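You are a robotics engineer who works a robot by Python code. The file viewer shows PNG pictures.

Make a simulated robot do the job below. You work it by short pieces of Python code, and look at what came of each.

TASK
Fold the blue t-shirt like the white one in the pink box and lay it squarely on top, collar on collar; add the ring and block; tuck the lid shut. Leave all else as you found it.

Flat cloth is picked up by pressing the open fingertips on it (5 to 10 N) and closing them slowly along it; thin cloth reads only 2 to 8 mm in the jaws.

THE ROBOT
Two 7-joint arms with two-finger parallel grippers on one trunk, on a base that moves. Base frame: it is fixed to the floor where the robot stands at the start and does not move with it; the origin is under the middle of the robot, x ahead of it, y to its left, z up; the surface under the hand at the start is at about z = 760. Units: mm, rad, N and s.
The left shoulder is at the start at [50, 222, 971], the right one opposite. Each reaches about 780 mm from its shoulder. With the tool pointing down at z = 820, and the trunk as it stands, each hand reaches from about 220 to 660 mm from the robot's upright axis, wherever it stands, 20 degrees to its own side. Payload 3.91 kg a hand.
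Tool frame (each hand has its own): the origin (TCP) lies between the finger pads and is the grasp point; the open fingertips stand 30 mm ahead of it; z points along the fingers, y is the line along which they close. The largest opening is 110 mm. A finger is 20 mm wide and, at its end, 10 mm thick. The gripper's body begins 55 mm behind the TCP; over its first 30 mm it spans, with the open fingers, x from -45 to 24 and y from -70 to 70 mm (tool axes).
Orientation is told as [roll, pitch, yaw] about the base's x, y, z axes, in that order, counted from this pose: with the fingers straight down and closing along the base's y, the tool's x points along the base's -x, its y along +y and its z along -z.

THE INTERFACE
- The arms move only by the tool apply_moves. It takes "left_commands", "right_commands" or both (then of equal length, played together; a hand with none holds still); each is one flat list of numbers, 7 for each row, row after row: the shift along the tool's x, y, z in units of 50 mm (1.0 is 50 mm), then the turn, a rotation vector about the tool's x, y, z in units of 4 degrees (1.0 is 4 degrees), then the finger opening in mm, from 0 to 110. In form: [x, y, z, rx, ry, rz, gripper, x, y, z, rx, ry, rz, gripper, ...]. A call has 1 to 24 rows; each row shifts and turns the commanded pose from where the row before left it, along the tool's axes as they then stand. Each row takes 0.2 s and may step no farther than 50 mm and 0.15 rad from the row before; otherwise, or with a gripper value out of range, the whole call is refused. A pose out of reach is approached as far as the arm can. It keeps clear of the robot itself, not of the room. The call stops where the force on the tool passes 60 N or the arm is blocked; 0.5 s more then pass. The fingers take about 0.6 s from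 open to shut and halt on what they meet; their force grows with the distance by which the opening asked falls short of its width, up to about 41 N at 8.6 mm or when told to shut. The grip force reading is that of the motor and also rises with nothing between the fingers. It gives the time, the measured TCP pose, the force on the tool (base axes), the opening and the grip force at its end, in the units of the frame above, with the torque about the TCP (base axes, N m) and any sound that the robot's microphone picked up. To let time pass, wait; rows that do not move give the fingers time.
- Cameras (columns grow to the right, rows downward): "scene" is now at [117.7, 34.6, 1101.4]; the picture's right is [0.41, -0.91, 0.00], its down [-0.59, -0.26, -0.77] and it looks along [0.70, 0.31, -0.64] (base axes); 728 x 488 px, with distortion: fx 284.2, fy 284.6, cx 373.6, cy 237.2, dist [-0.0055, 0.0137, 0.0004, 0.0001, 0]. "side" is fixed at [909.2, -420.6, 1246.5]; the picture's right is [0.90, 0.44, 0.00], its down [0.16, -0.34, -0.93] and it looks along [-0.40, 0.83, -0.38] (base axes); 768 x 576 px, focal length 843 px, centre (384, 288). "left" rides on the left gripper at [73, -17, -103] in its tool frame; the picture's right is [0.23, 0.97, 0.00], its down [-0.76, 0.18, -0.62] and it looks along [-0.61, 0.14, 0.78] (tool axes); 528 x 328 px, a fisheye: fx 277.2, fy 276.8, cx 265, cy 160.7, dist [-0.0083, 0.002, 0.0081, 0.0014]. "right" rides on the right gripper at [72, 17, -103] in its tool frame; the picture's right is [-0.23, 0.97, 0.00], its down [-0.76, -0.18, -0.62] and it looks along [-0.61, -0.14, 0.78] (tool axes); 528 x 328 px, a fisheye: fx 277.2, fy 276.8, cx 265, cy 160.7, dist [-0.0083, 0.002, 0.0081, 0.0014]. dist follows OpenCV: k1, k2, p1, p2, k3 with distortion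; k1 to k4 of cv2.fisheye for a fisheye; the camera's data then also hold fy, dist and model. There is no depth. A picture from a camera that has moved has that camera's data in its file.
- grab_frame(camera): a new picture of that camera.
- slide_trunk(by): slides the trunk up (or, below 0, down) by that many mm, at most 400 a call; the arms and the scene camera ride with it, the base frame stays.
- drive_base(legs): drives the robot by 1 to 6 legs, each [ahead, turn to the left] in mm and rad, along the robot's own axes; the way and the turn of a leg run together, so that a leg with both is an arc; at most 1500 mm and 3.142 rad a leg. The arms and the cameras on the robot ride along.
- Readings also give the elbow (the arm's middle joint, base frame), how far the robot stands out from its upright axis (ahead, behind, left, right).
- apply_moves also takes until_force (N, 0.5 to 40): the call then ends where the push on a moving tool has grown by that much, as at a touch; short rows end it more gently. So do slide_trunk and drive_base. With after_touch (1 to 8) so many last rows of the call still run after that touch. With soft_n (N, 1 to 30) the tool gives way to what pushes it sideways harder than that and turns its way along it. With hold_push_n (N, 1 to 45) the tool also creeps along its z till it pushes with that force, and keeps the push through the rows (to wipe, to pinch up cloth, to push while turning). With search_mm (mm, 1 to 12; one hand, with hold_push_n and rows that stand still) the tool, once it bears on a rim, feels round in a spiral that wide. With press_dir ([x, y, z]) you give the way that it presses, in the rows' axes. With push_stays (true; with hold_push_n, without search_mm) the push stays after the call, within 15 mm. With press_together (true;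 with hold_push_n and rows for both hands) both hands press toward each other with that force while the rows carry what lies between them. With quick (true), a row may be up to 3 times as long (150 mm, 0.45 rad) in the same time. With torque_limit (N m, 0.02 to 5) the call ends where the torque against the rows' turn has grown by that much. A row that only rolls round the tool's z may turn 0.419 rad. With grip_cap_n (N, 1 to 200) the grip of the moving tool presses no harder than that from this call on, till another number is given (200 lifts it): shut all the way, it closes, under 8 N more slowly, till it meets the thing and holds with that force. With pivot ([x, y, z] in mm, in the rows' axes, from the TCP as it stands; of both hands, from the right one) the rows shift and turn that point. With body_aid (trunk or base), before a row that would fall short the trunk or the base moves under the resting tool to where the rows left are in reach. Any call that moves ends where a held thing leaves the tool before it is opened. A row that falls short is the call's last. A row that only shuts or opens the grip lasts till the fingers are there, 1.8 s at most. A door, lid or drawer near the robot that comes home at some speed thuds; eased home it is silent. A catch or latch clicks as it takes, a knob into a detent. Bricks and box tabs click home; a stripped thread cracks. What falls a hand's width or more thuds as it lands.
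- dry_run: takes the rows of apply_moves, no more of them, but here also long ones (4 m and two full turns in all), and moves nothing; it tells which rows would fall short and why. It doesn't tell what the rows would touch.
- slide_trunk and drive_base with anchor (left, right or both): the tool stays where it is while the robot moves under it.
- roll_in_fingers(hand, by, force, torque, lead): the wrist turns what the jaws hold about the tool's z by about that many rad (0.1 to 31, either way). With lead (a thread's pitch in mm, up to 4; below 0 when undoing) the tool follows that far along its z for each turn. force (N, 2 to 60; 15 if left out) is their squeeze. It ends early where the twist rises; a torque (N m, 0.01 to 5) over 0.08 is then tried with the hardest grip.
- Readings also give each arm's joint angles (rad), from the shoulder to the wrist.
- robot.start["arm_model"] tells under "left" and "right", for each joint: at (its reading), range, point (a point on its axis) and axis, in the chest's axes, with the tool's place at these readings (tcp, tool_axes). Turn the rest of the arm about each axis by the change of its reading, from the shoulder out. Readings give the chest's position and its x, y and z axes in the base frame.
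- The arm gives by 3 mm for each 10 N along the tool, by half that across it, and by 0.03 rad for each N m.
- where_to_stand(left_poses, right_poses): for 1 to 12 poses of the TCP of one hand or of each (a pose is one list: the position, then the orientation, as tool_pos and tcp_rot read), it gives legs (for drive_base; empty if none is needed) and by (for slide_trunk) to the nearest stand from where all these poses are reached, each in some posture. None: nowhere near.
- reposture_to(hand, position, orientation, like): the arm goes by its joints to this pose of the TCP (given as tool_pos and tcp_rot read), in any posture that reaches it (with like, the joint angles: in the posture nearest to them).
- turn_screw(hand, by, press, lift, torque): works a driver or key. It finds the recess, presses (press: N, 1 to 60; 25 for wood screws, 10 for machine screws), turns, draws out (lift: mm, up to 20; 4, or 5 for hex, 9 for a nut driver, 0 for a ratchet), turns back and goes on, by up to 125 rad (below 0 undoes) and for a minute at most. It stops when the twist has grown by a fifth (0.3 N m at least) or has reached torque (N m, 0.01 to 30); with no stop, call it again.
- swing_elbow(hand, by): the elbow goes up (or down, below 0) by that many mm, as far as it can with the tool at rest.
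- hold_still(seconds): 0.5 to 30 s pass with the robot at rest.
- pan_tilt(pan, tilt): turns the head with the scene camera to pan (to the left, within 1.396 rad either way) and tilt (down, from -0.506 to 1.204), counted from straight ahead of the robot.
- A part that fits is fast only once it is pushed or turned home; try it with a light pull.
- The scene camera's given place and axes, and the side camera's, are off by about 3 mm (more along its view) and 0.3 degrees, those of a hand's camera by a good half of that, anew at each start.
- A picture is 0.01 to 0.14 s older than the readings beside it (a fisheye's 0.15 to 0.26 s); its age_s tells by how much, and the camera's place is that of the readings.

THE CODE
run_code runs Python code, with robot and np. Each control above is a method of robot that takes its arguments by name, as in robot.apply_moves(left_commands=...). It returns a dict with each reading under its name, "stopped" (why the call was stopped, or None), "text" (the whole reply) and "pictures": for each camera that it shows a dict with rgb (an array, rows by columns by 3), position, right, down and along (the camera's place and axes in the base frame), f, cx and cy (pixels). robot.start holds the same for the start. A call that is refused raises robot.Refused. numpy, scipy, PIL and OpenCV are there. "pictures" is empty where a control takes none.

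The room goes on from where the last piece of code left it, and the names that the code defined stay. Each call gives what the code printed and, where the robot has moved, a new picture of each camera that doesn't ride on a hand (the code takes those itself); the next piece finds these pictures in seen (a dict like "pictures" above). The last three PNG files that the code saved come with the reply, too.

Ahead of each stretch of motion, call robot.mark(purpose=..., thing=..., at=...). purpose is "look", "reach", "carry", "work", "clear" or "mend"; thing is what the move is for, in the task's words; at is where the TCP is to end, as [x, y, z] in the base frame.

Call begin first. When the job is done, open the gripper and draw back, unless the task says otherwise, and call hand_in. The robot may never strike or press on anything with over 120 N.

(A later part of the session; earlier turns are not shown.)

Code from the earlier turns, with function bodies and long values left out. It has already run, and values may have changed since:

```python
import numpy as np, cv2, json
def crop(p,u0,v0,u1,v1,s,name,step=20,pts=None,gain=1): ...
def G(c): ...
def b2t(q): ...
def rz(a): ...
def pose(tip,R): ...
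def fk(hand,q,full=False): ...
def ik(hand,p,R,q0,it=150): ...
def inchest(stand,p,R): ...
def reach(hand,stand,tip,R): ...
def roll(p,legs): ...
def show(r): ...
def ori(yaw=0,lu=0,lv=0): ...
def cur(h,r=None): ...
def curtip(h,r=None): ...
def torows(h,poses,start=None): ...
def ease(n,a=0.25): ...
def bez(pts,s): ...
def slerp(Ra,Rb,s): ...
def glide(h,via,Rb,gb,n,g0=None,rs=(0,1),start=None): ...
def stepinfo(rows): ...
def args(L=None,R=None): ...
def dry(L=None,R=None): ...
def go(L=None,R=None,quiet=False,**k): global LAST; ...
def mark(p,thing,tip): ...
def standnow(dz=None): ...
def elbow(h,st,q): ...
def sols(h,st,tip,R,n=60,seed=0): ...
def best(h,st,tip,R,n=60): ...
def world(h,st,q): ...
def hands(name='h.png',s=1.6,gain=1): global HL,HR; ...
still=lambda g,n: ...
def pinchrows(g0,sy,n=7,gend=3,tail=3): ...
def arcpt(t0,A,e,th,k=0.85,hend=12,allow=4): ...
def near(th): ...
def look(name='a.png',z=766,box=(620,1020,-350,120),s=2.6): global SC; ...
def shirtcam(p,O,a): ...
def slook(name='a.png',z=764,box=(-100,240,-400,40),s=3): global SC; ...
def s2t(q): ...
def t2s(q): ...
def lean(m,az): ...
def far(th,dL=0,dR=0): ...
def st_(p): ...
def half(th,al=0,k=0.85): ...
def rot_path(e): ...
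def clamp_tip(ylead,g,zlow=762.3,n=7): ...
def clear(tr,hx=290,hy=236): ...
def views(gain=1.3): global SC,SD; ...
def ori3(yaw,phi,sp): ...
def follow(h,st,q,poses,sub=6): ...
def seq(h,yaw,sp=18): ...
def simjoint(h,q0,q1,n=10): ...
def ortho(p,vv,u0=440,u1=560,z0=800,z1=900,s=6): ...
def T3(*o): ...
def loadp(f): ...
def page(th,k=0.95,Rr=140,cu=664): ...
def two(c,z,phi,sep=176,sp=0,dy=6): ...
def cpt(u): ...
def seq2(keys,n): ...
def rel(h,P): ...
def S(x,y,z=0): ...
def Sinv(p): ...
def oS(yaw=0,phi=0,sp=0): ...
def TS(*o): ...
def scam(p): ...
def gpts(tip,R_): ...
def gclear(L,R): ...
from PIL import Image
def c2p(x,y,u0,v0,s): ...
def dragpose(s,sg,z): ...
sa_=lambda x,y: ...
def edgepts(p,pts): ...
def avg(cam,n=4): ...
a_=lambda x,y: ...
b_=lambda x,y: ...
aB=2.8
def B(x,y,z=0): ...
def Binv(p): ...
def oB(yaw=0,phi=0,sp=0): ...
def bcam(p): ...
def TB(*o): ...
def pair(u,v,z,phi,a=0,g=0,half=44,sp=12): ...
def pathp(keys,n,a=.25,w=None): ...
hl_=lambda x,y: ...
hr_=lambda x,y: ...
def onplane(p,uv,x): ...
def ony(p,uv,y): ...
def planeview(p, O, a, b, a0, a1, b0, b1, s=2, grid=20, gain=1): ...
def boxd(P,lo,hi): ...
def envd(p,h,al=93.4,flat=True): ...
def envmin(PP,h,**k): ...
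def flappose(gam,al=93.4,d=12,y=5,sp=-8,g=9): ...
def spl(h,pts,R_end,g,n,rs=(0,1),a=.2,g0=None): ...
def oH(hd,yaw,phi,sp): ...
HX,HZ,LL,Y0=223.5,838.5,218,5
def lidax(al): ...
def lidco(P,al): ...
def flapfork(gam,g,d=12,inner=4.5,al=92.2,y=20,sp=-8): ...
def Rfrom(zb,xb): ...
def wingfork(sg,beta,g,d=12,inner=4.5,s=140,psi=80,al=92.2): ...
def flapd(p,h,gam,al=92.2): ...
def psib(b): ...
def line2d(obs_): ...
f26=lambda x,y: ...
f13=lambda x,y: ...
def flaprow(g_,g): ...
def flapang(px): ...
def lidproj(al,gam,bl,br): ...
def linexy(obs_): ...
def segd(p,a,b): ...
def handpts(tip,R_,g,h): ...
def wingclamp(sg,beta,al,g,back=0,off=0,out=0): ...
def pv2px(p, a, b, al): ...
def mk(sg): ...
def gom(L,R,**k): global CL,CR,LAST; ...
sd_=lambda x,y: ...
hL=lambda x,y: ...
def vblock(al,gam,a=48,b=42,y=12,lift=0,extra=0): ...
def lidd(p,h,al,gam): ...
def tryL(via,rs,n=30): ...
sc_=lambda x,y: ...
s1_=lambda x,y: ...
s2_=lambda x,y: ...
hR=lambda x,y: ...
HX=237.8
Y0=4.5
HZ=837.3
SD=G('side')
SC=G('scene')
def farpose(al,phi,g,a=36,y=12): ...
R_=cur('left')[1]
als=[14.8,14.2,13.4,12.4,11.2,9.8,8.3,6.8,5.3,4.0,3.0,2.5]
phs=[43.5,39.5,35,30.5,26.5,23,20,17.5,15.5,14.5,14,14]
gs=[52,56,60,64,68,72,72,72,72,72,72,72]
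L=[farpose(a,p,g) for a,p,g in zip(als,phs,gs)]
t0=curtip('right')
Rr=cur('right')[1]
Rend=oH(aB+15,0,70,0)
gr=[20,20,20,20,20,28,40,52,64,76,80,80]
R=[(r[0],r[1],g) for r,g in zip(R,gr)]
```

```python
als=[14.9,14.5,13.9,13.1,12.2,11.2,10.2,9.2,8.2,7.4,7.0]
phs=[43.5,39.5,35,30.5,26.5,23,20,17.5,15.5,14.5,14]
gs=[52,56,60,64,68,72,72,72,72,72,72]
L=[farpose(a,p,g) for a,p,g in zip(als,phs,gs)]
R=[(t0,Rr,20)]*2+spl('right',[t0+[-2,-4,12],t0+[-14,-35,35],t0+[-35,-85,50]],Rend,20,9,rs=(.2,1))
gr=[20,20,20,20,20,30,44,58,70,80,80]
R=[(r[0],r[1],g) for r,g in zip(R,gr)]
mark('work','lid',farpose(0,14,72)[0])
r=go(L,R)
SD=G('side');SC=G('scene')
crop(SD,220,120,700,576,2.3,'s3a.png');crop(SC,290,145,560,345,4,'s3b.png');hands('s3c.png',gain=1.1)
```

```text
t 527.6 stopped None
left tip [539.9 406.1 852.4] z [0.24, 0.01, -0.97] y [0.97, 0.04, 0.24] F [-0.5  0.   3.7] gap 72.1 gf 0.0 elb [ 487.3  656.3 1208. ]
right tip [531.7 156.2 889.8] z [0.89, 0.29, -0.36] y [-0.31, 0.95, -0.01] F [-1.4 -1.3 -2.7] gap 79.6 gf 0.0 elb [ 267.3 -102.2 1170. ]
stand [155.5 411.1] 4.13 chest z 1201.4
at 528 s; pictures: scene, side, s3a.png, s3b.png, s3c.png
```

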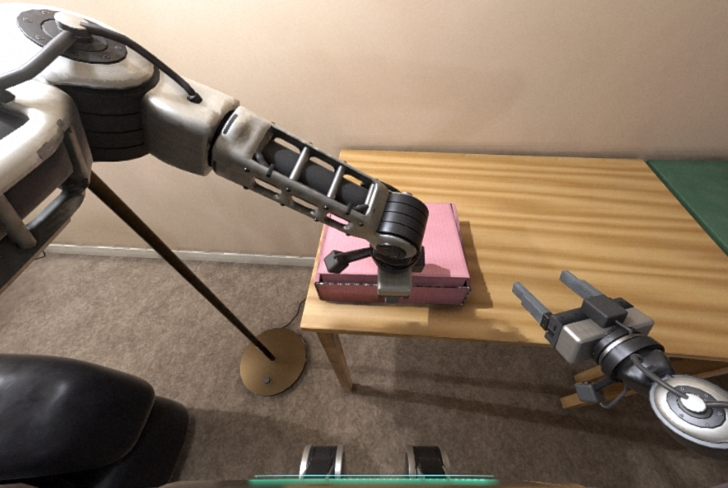

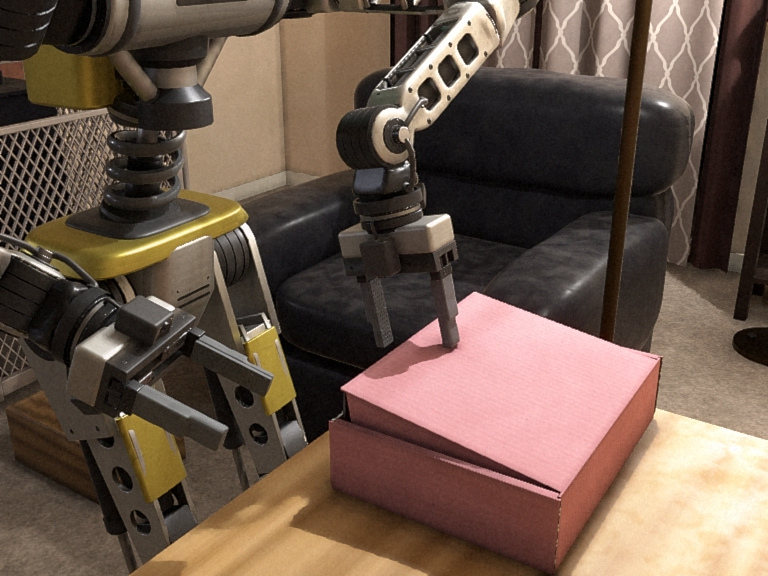

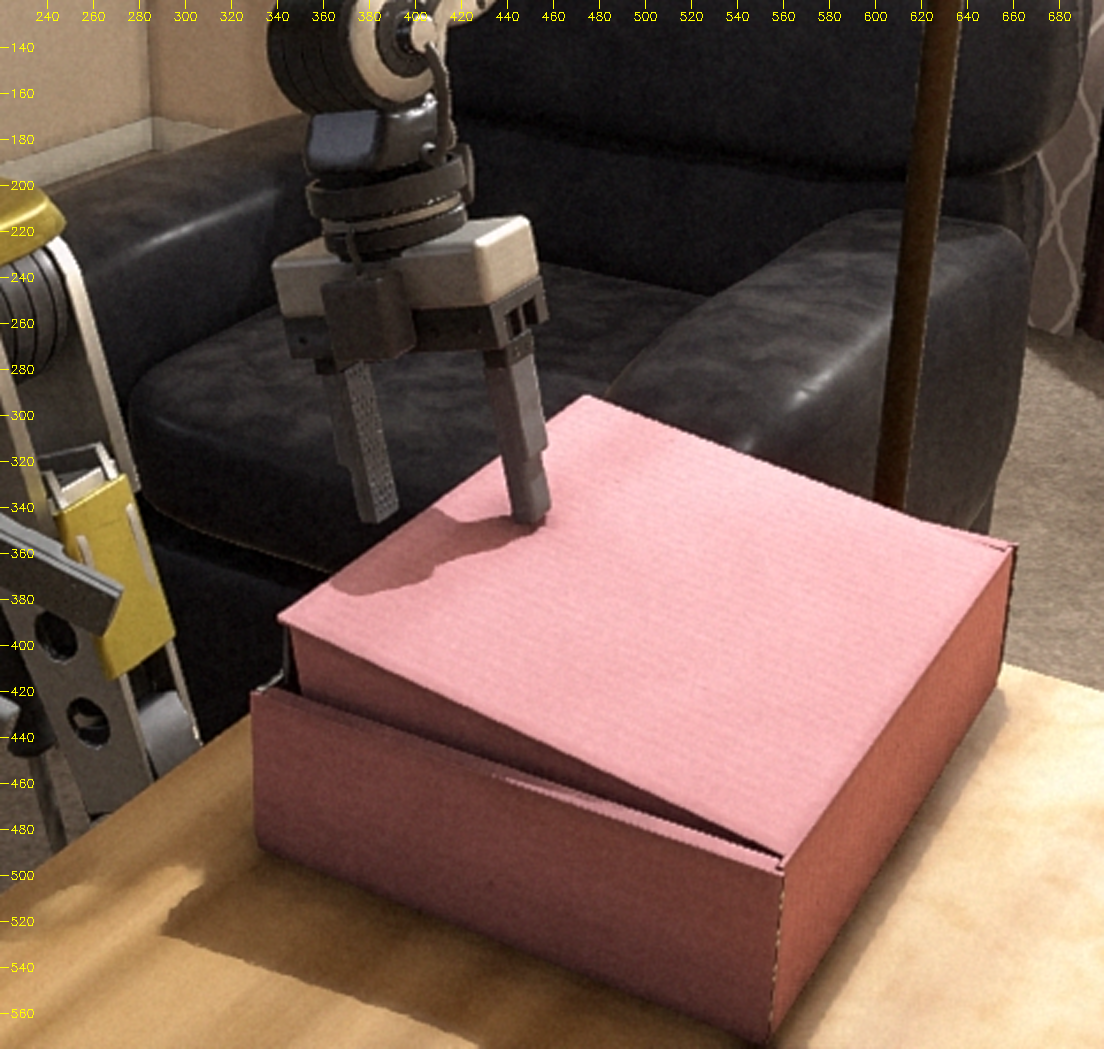

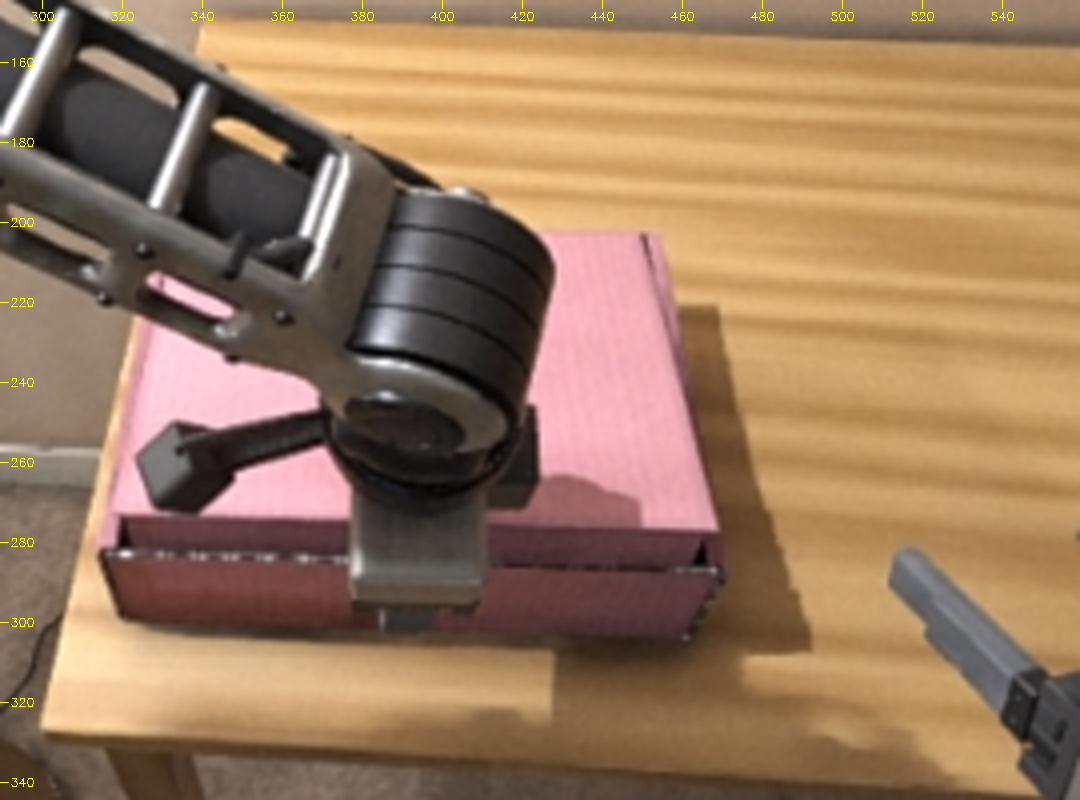

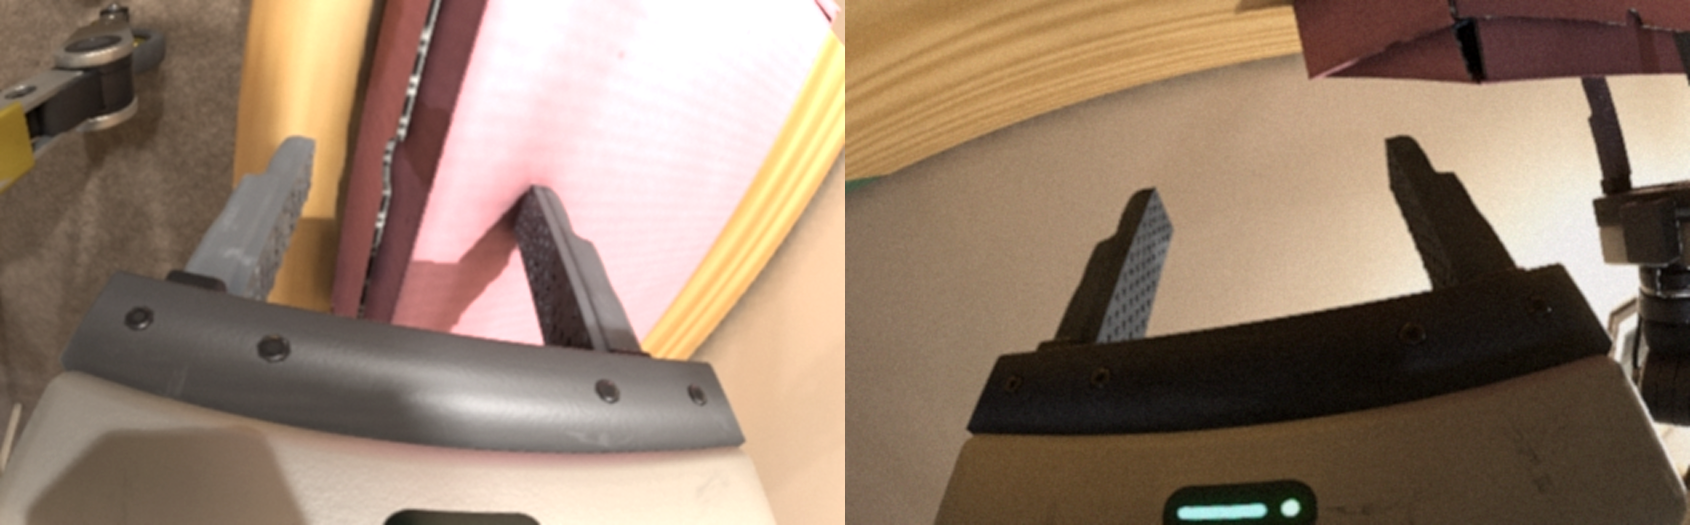

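```python
L=[farpose(a,14,72) for a in (6.2,5.1,4.0,2.9,1.9,1.0,0.3,-0.3,-0.8,-1.2)]
r=go(L,until_force=9)
p=Binv(curtip('left'));print(p,'far tip z',p[2]+36*np.sin(np.radians(14)))
SD=G('side');SC=G('scene')
crop(SD,300,260,700,576,2.9,'s4a.png');crop(SC,290,185,560,345,4,'s4b.png');hands('s4c.png',gain=1.1)
```

```text
t 529.9 stopped None
left tip [536.7 406.5 826.6] z [0.25, 0.01, -0.97] y [0.97, 0.04, 0.25] F [-1.4 -0.6  4.3] gap 72.1 gf 0.4 elb [ 487.4  649.2 1191. ]
right tip [531.7 156.3 889.8] z [0.89, 0.29, -0.36] y [-0.31, 0.95, -0.01] F [-1.3 -1.4 -2.7] gap 79.6 gf 0.0 elb [ 267.3 -102.2 1170. ]
stand [155.5 411.1] 4.13 chest z 1201.4
[ 20.8  12.  826.6] far tip z 835.3091882415881
at 530 s; pictures: scene, side, s4a.png, s4b.png, s4c.png
```

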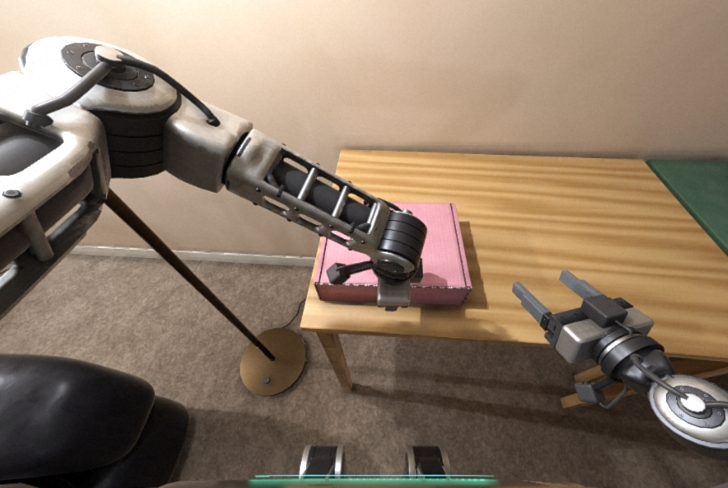

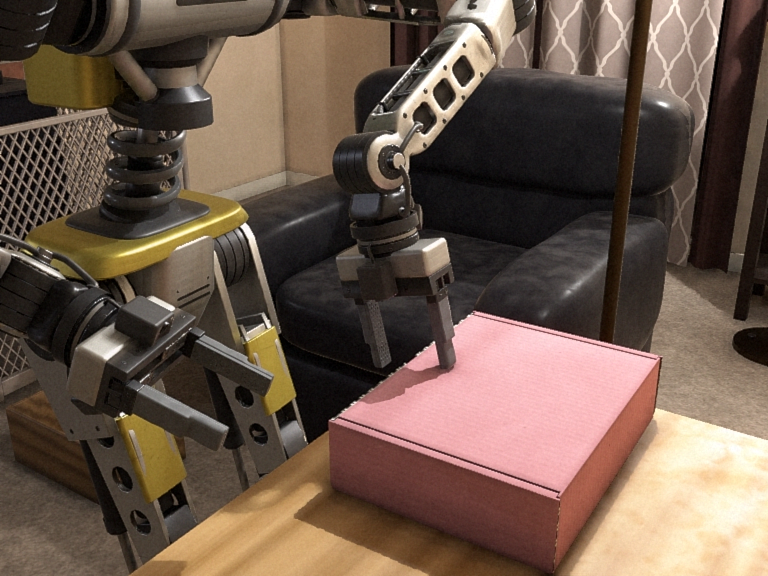

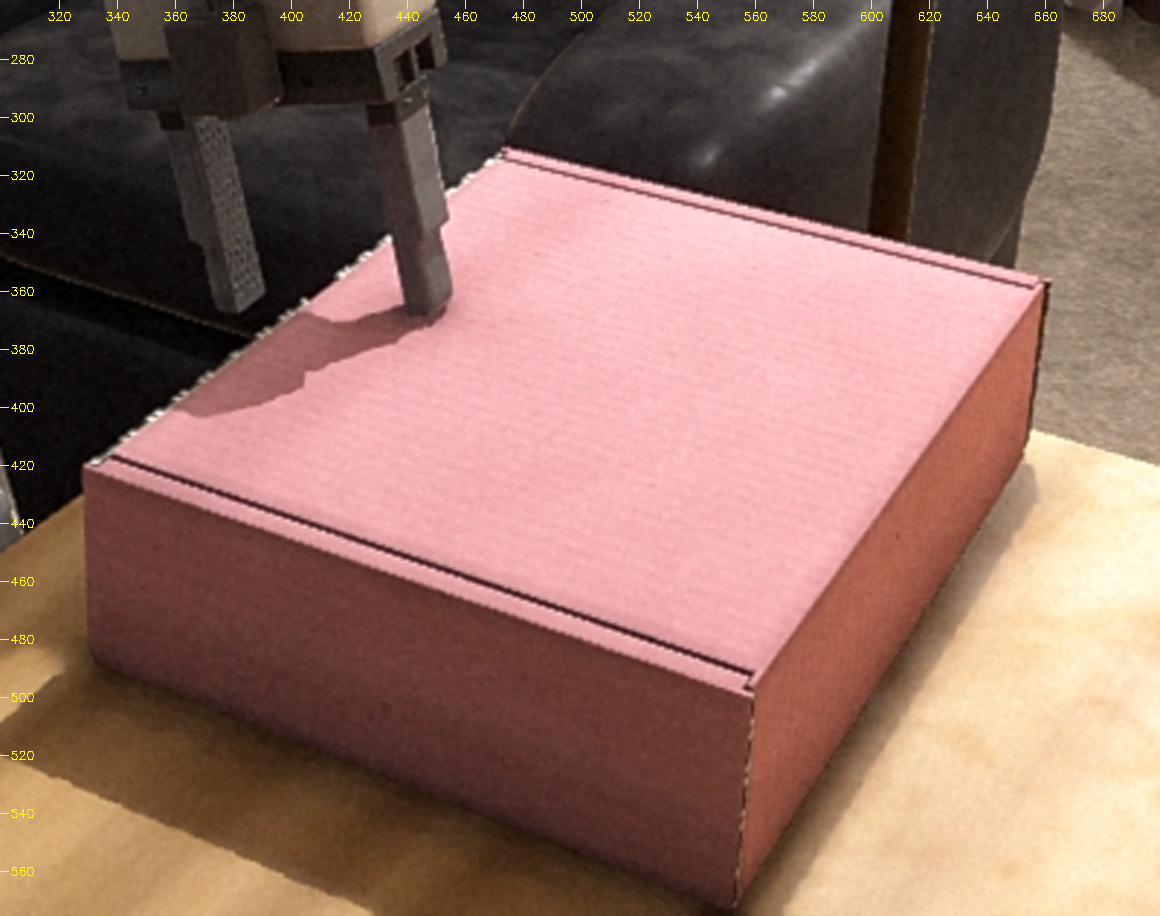

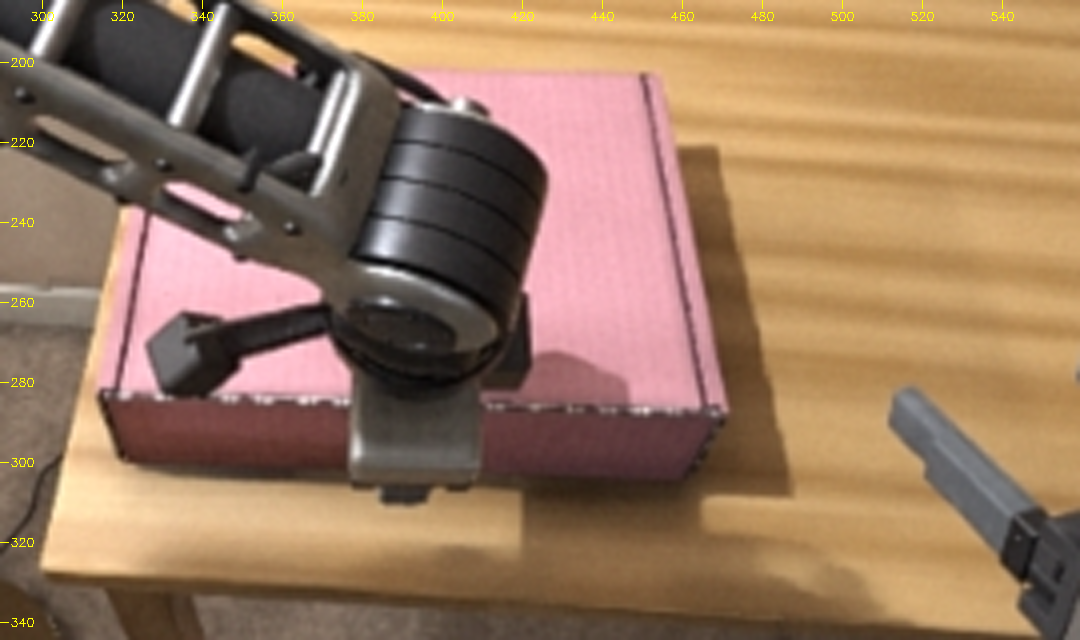

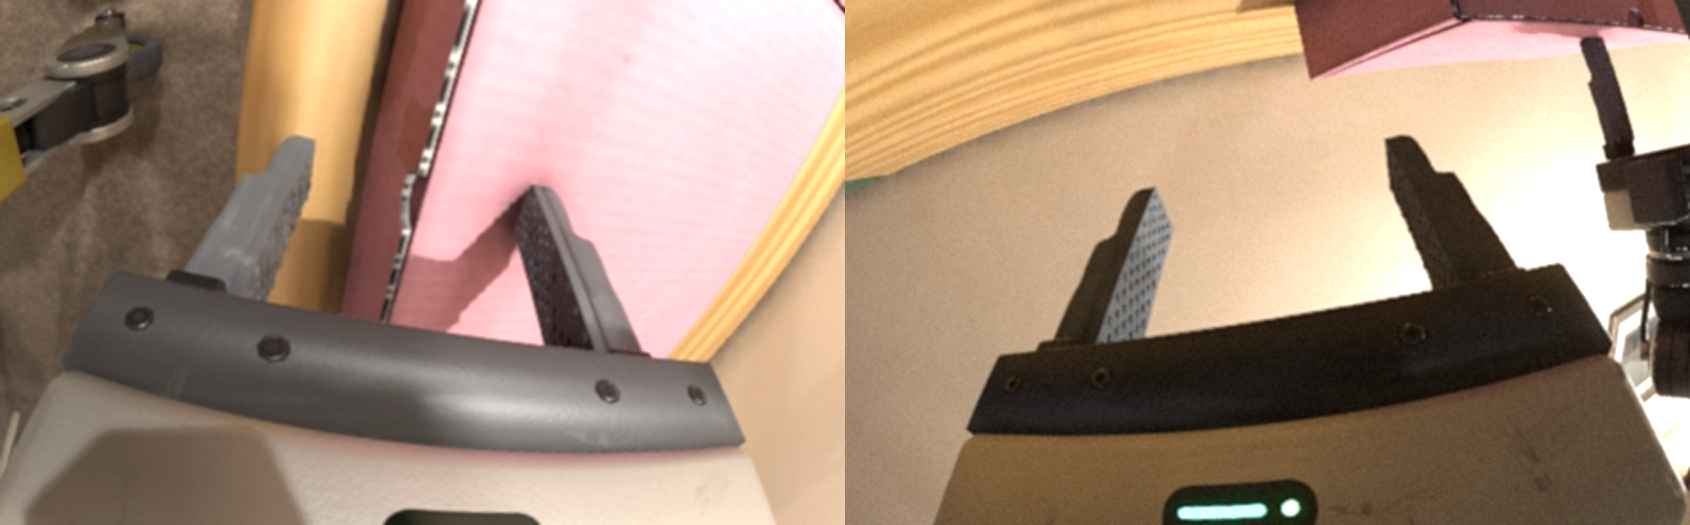

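```python
L=[farpose(a,14,72) for a in (-1.5,-1.8,-2.1,-2.3)]
r=go(L,until_force=6)
p=Binv(curtip('left'));print(p,'far tip z',p[2]+36*np.sin(np.radians(14)))
SD=G('side');SC=G('scene')
crop(SD,300,260,700,576,2.9,'s5a.png');hands('s5c.png',gain=1.1)
```

```text
t 530.9 stopped None
left tip [536.7 406.3 823. ] z [0.24, 0.01, -0.97] y [0.97, 0.05, 0.24] F [-2.   0.1  6.4] gap 72.1 gf 0.3 elb [ 487.4  649.2 1188. ]
right tip [531.7 156.4 889.9] z [0.89, 0.29, -0.36] y [-0.31, 0.95, -0.01] F [-1.4 -1.4 -2.8] gap 79.6 gf 0.0 elb [ 267.3 -102.2 1170. ]
stand [155.5 411.2] 4.13 chest z 1201.4
[ 20.8  11.8 823. ] far tip z 831.709188241588
at 531 s; pictures: scene, side, s5a.png, s5c.png
```

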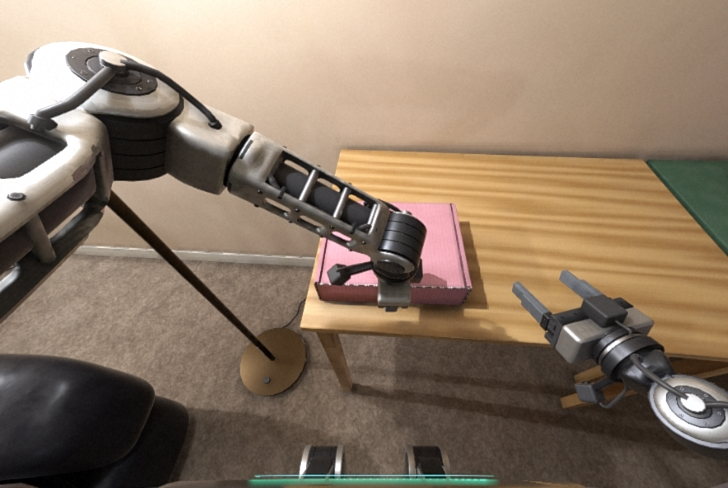

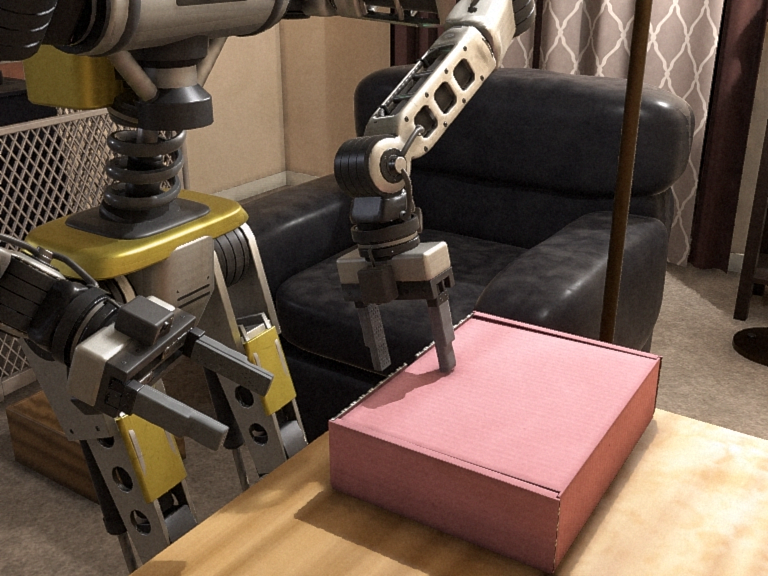

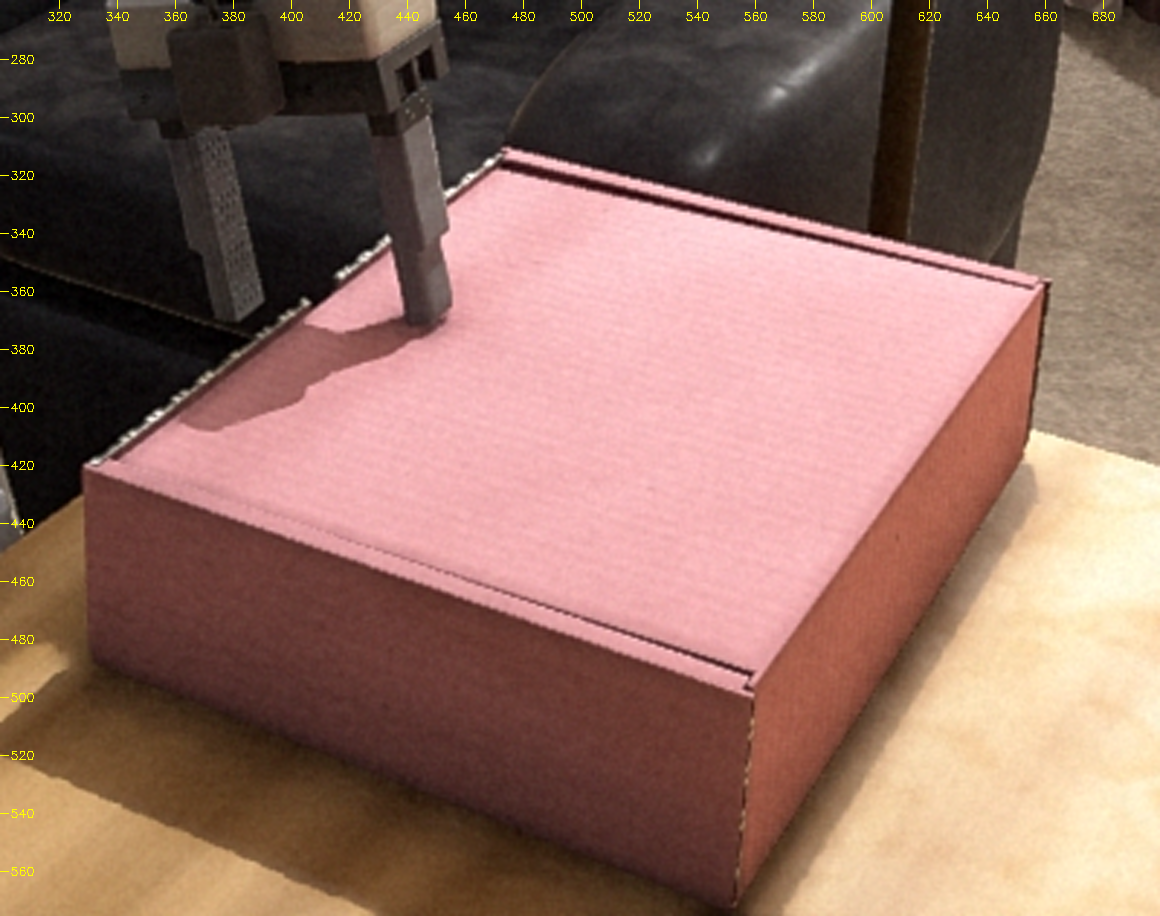

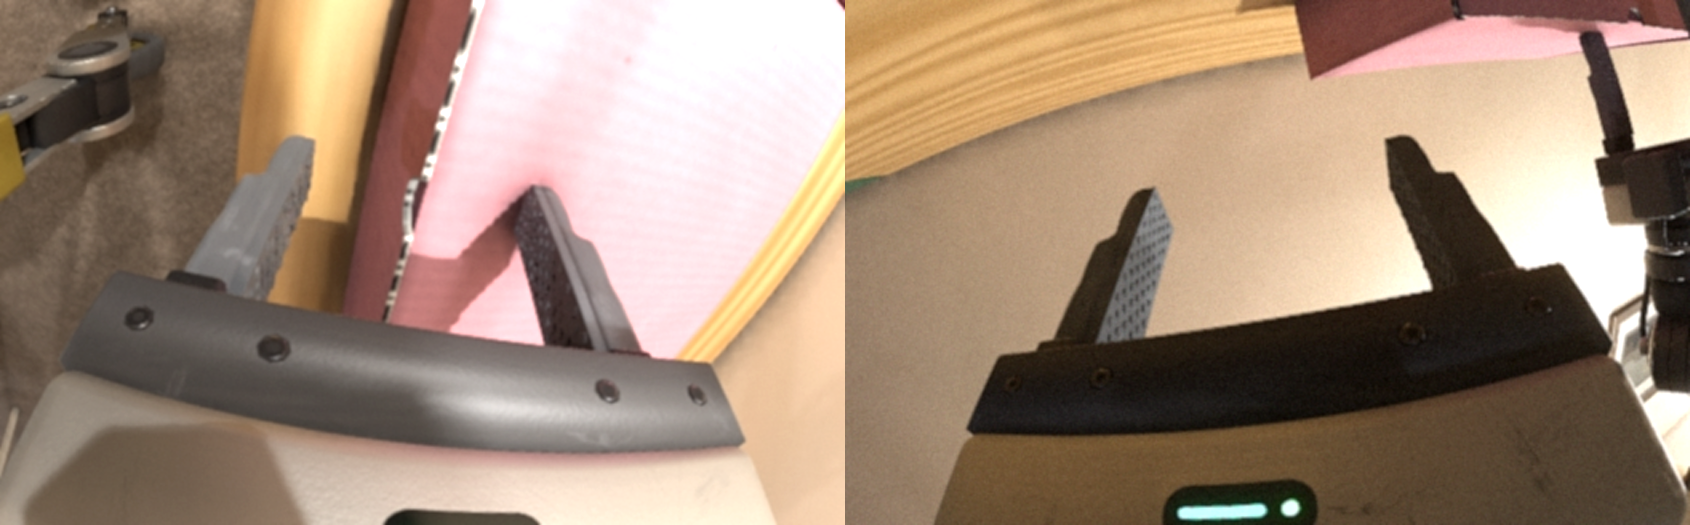

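```python
t0=curtip('left');Rl=cur('left')[1]
L=spl('left',[t0+[0,0,25],t0+[-15,12,75],t0+[-60,45,115]],oB(-90,20,0),90,10,rs=(.3,1),g0=72)
L=[(l[0],l[1],g) for l,g in zip(L,[72,72,72,72,78,84,90,90,90,90])]
d=dry(L)
assert 'every row is in reach' in d['text']
mark('clear','lid',L[-1][0])
r=go(L)
SD=G('side');SC=G('scene')
crop(SD,300,260,700,576,2.9,'s6a.png');crop(SC,290,185,560,345,4,'s6b.png');hands('s6c.png',gain=1.0)
```

```text
{'left_commands': (np.float64(20.8), np.float64(0.019))}
every row is in reach
t 533.4 stopped None
left tip [477.2 451.9 937. ] z [0.33, 0.02, -0.94] y [0.94, 0.05, 0.33] F [-1.2 -0.3 -0.6] gap 89.9 gf 0.0 elb [ 471.9  698.4 1272. ]
right tip [531.9 156.3 889.7] z [0.89, 0.29, -0.36] y [-0.31, 0.95, -0.01] F [-1.4 -1.6 -0.9] gap 79.6 gf 0.1 elb [ 266.3 -102.3 1170. ]
stand [155.5 411.1] 4.13 chest z 1200.0
at 533 s; pictures: scene, side, s6a.png, s6b.png, s6c.png
```

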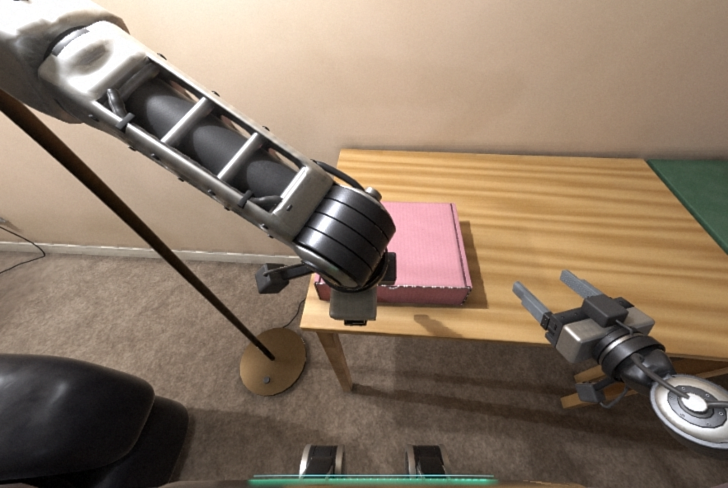

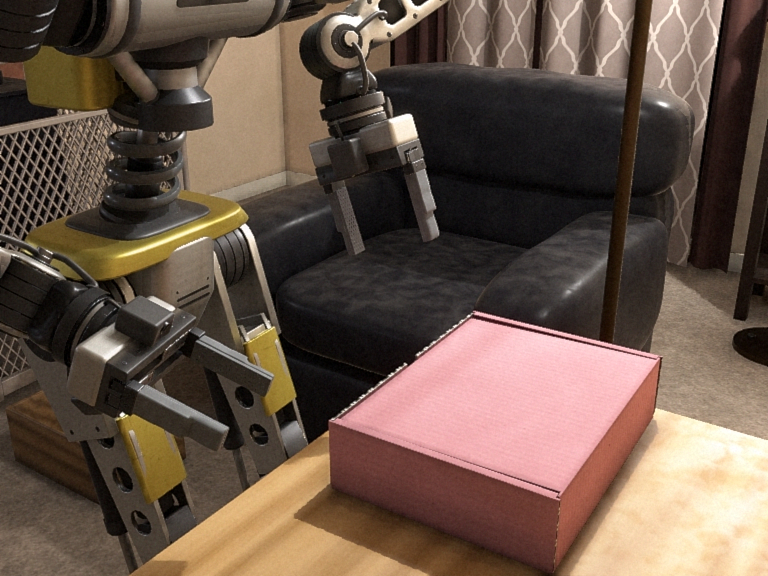

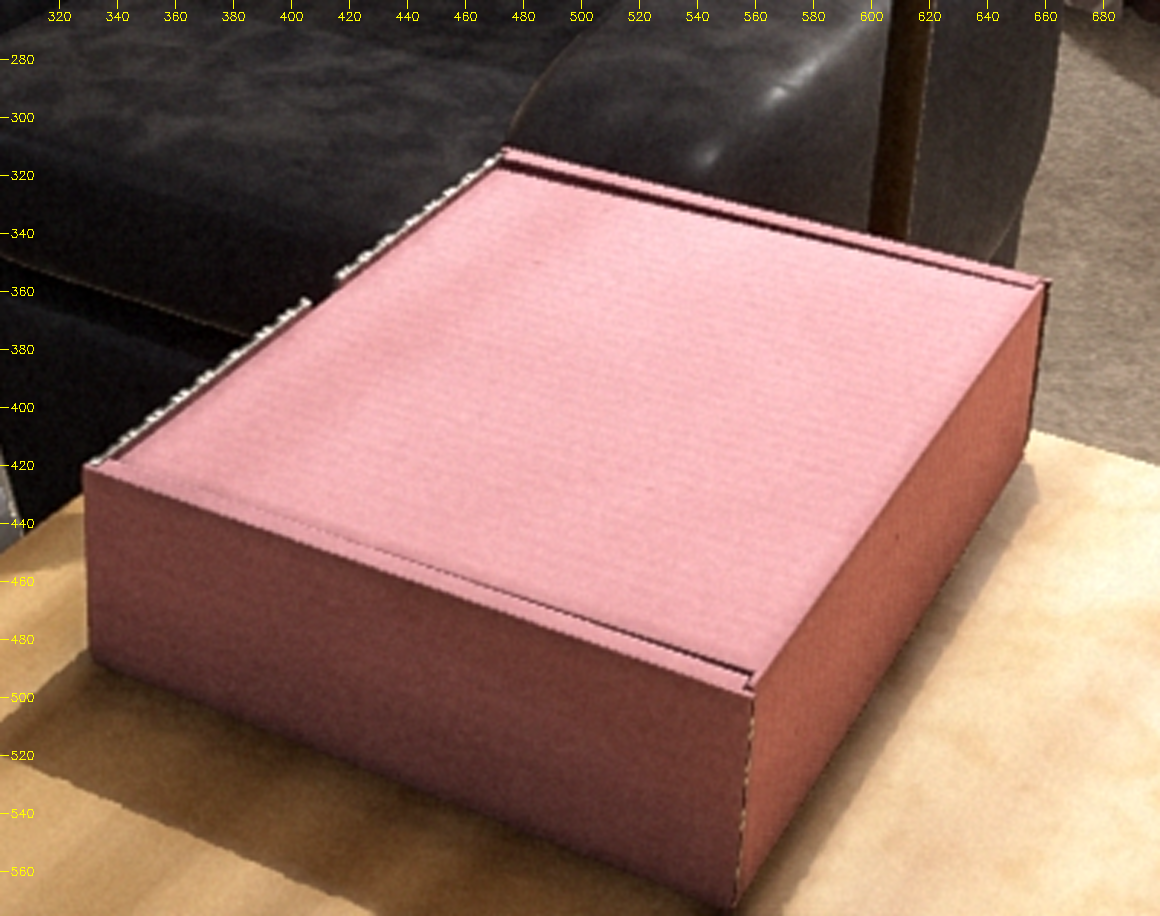

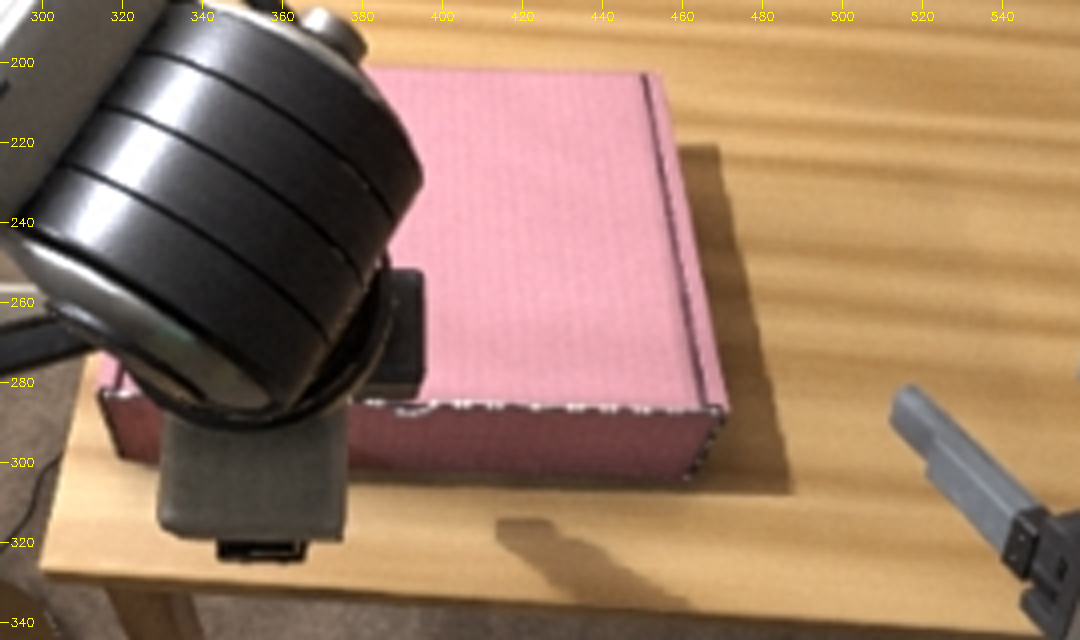

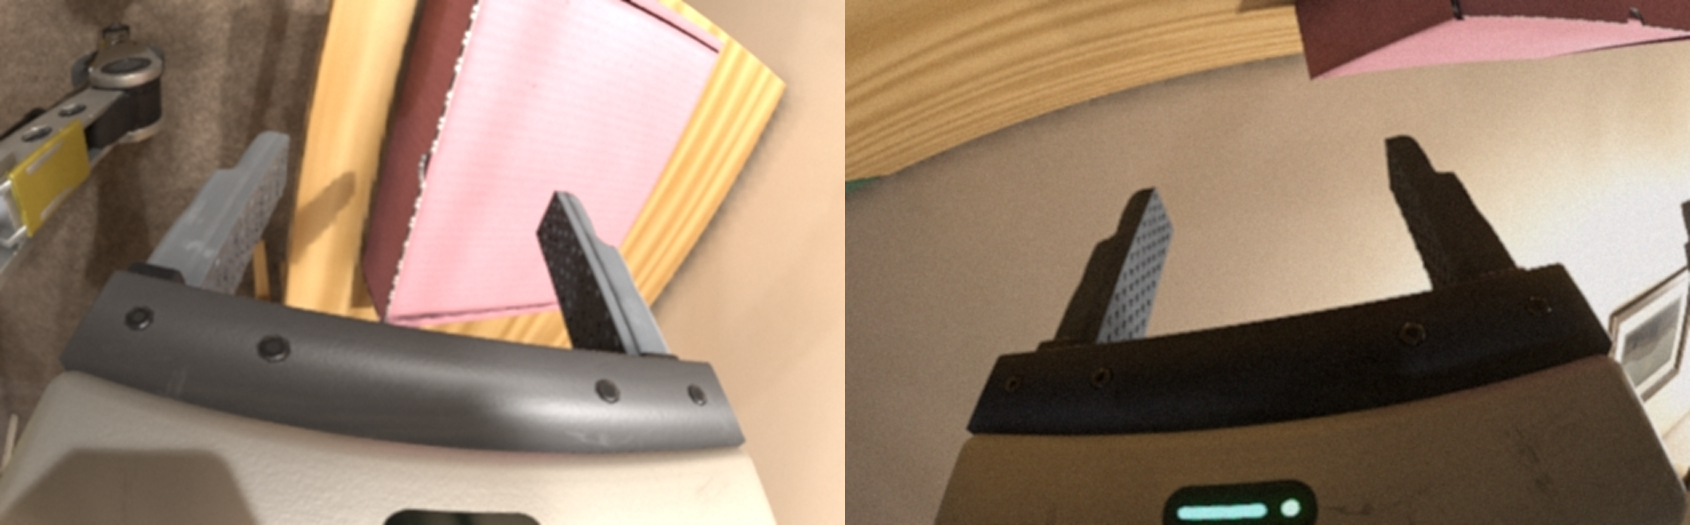

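```python
a=G('side');r=robot.hold_still(seconds=4);b=G('side')
da=np.abs(cv2.GaussianBlur(a['rgb'],(5,5),0).astype(float)-cv2.GaussianBlur(b['rgb'],(5,5),0)).mean(2)[300:576,320:670]
print('change in box region: max',da.max().round(1),'n>15',(da>15).sum())
s0=robot.start['pictures']['side']['rgb']
Image.fromarray(np.hstack([s0,b['rgb']])).save('s7a.png')
crop(robot.start['pictures']['side'],300,260,700,576,2.9,'s7b.png');crop(b,300,260,700,576,2.9,'s7c.png')
```

```text
change in box region: max 7.0 n>15 0
at 537 s; pictures: scene, side, s7a.png, s7b.png, s7c.png
```

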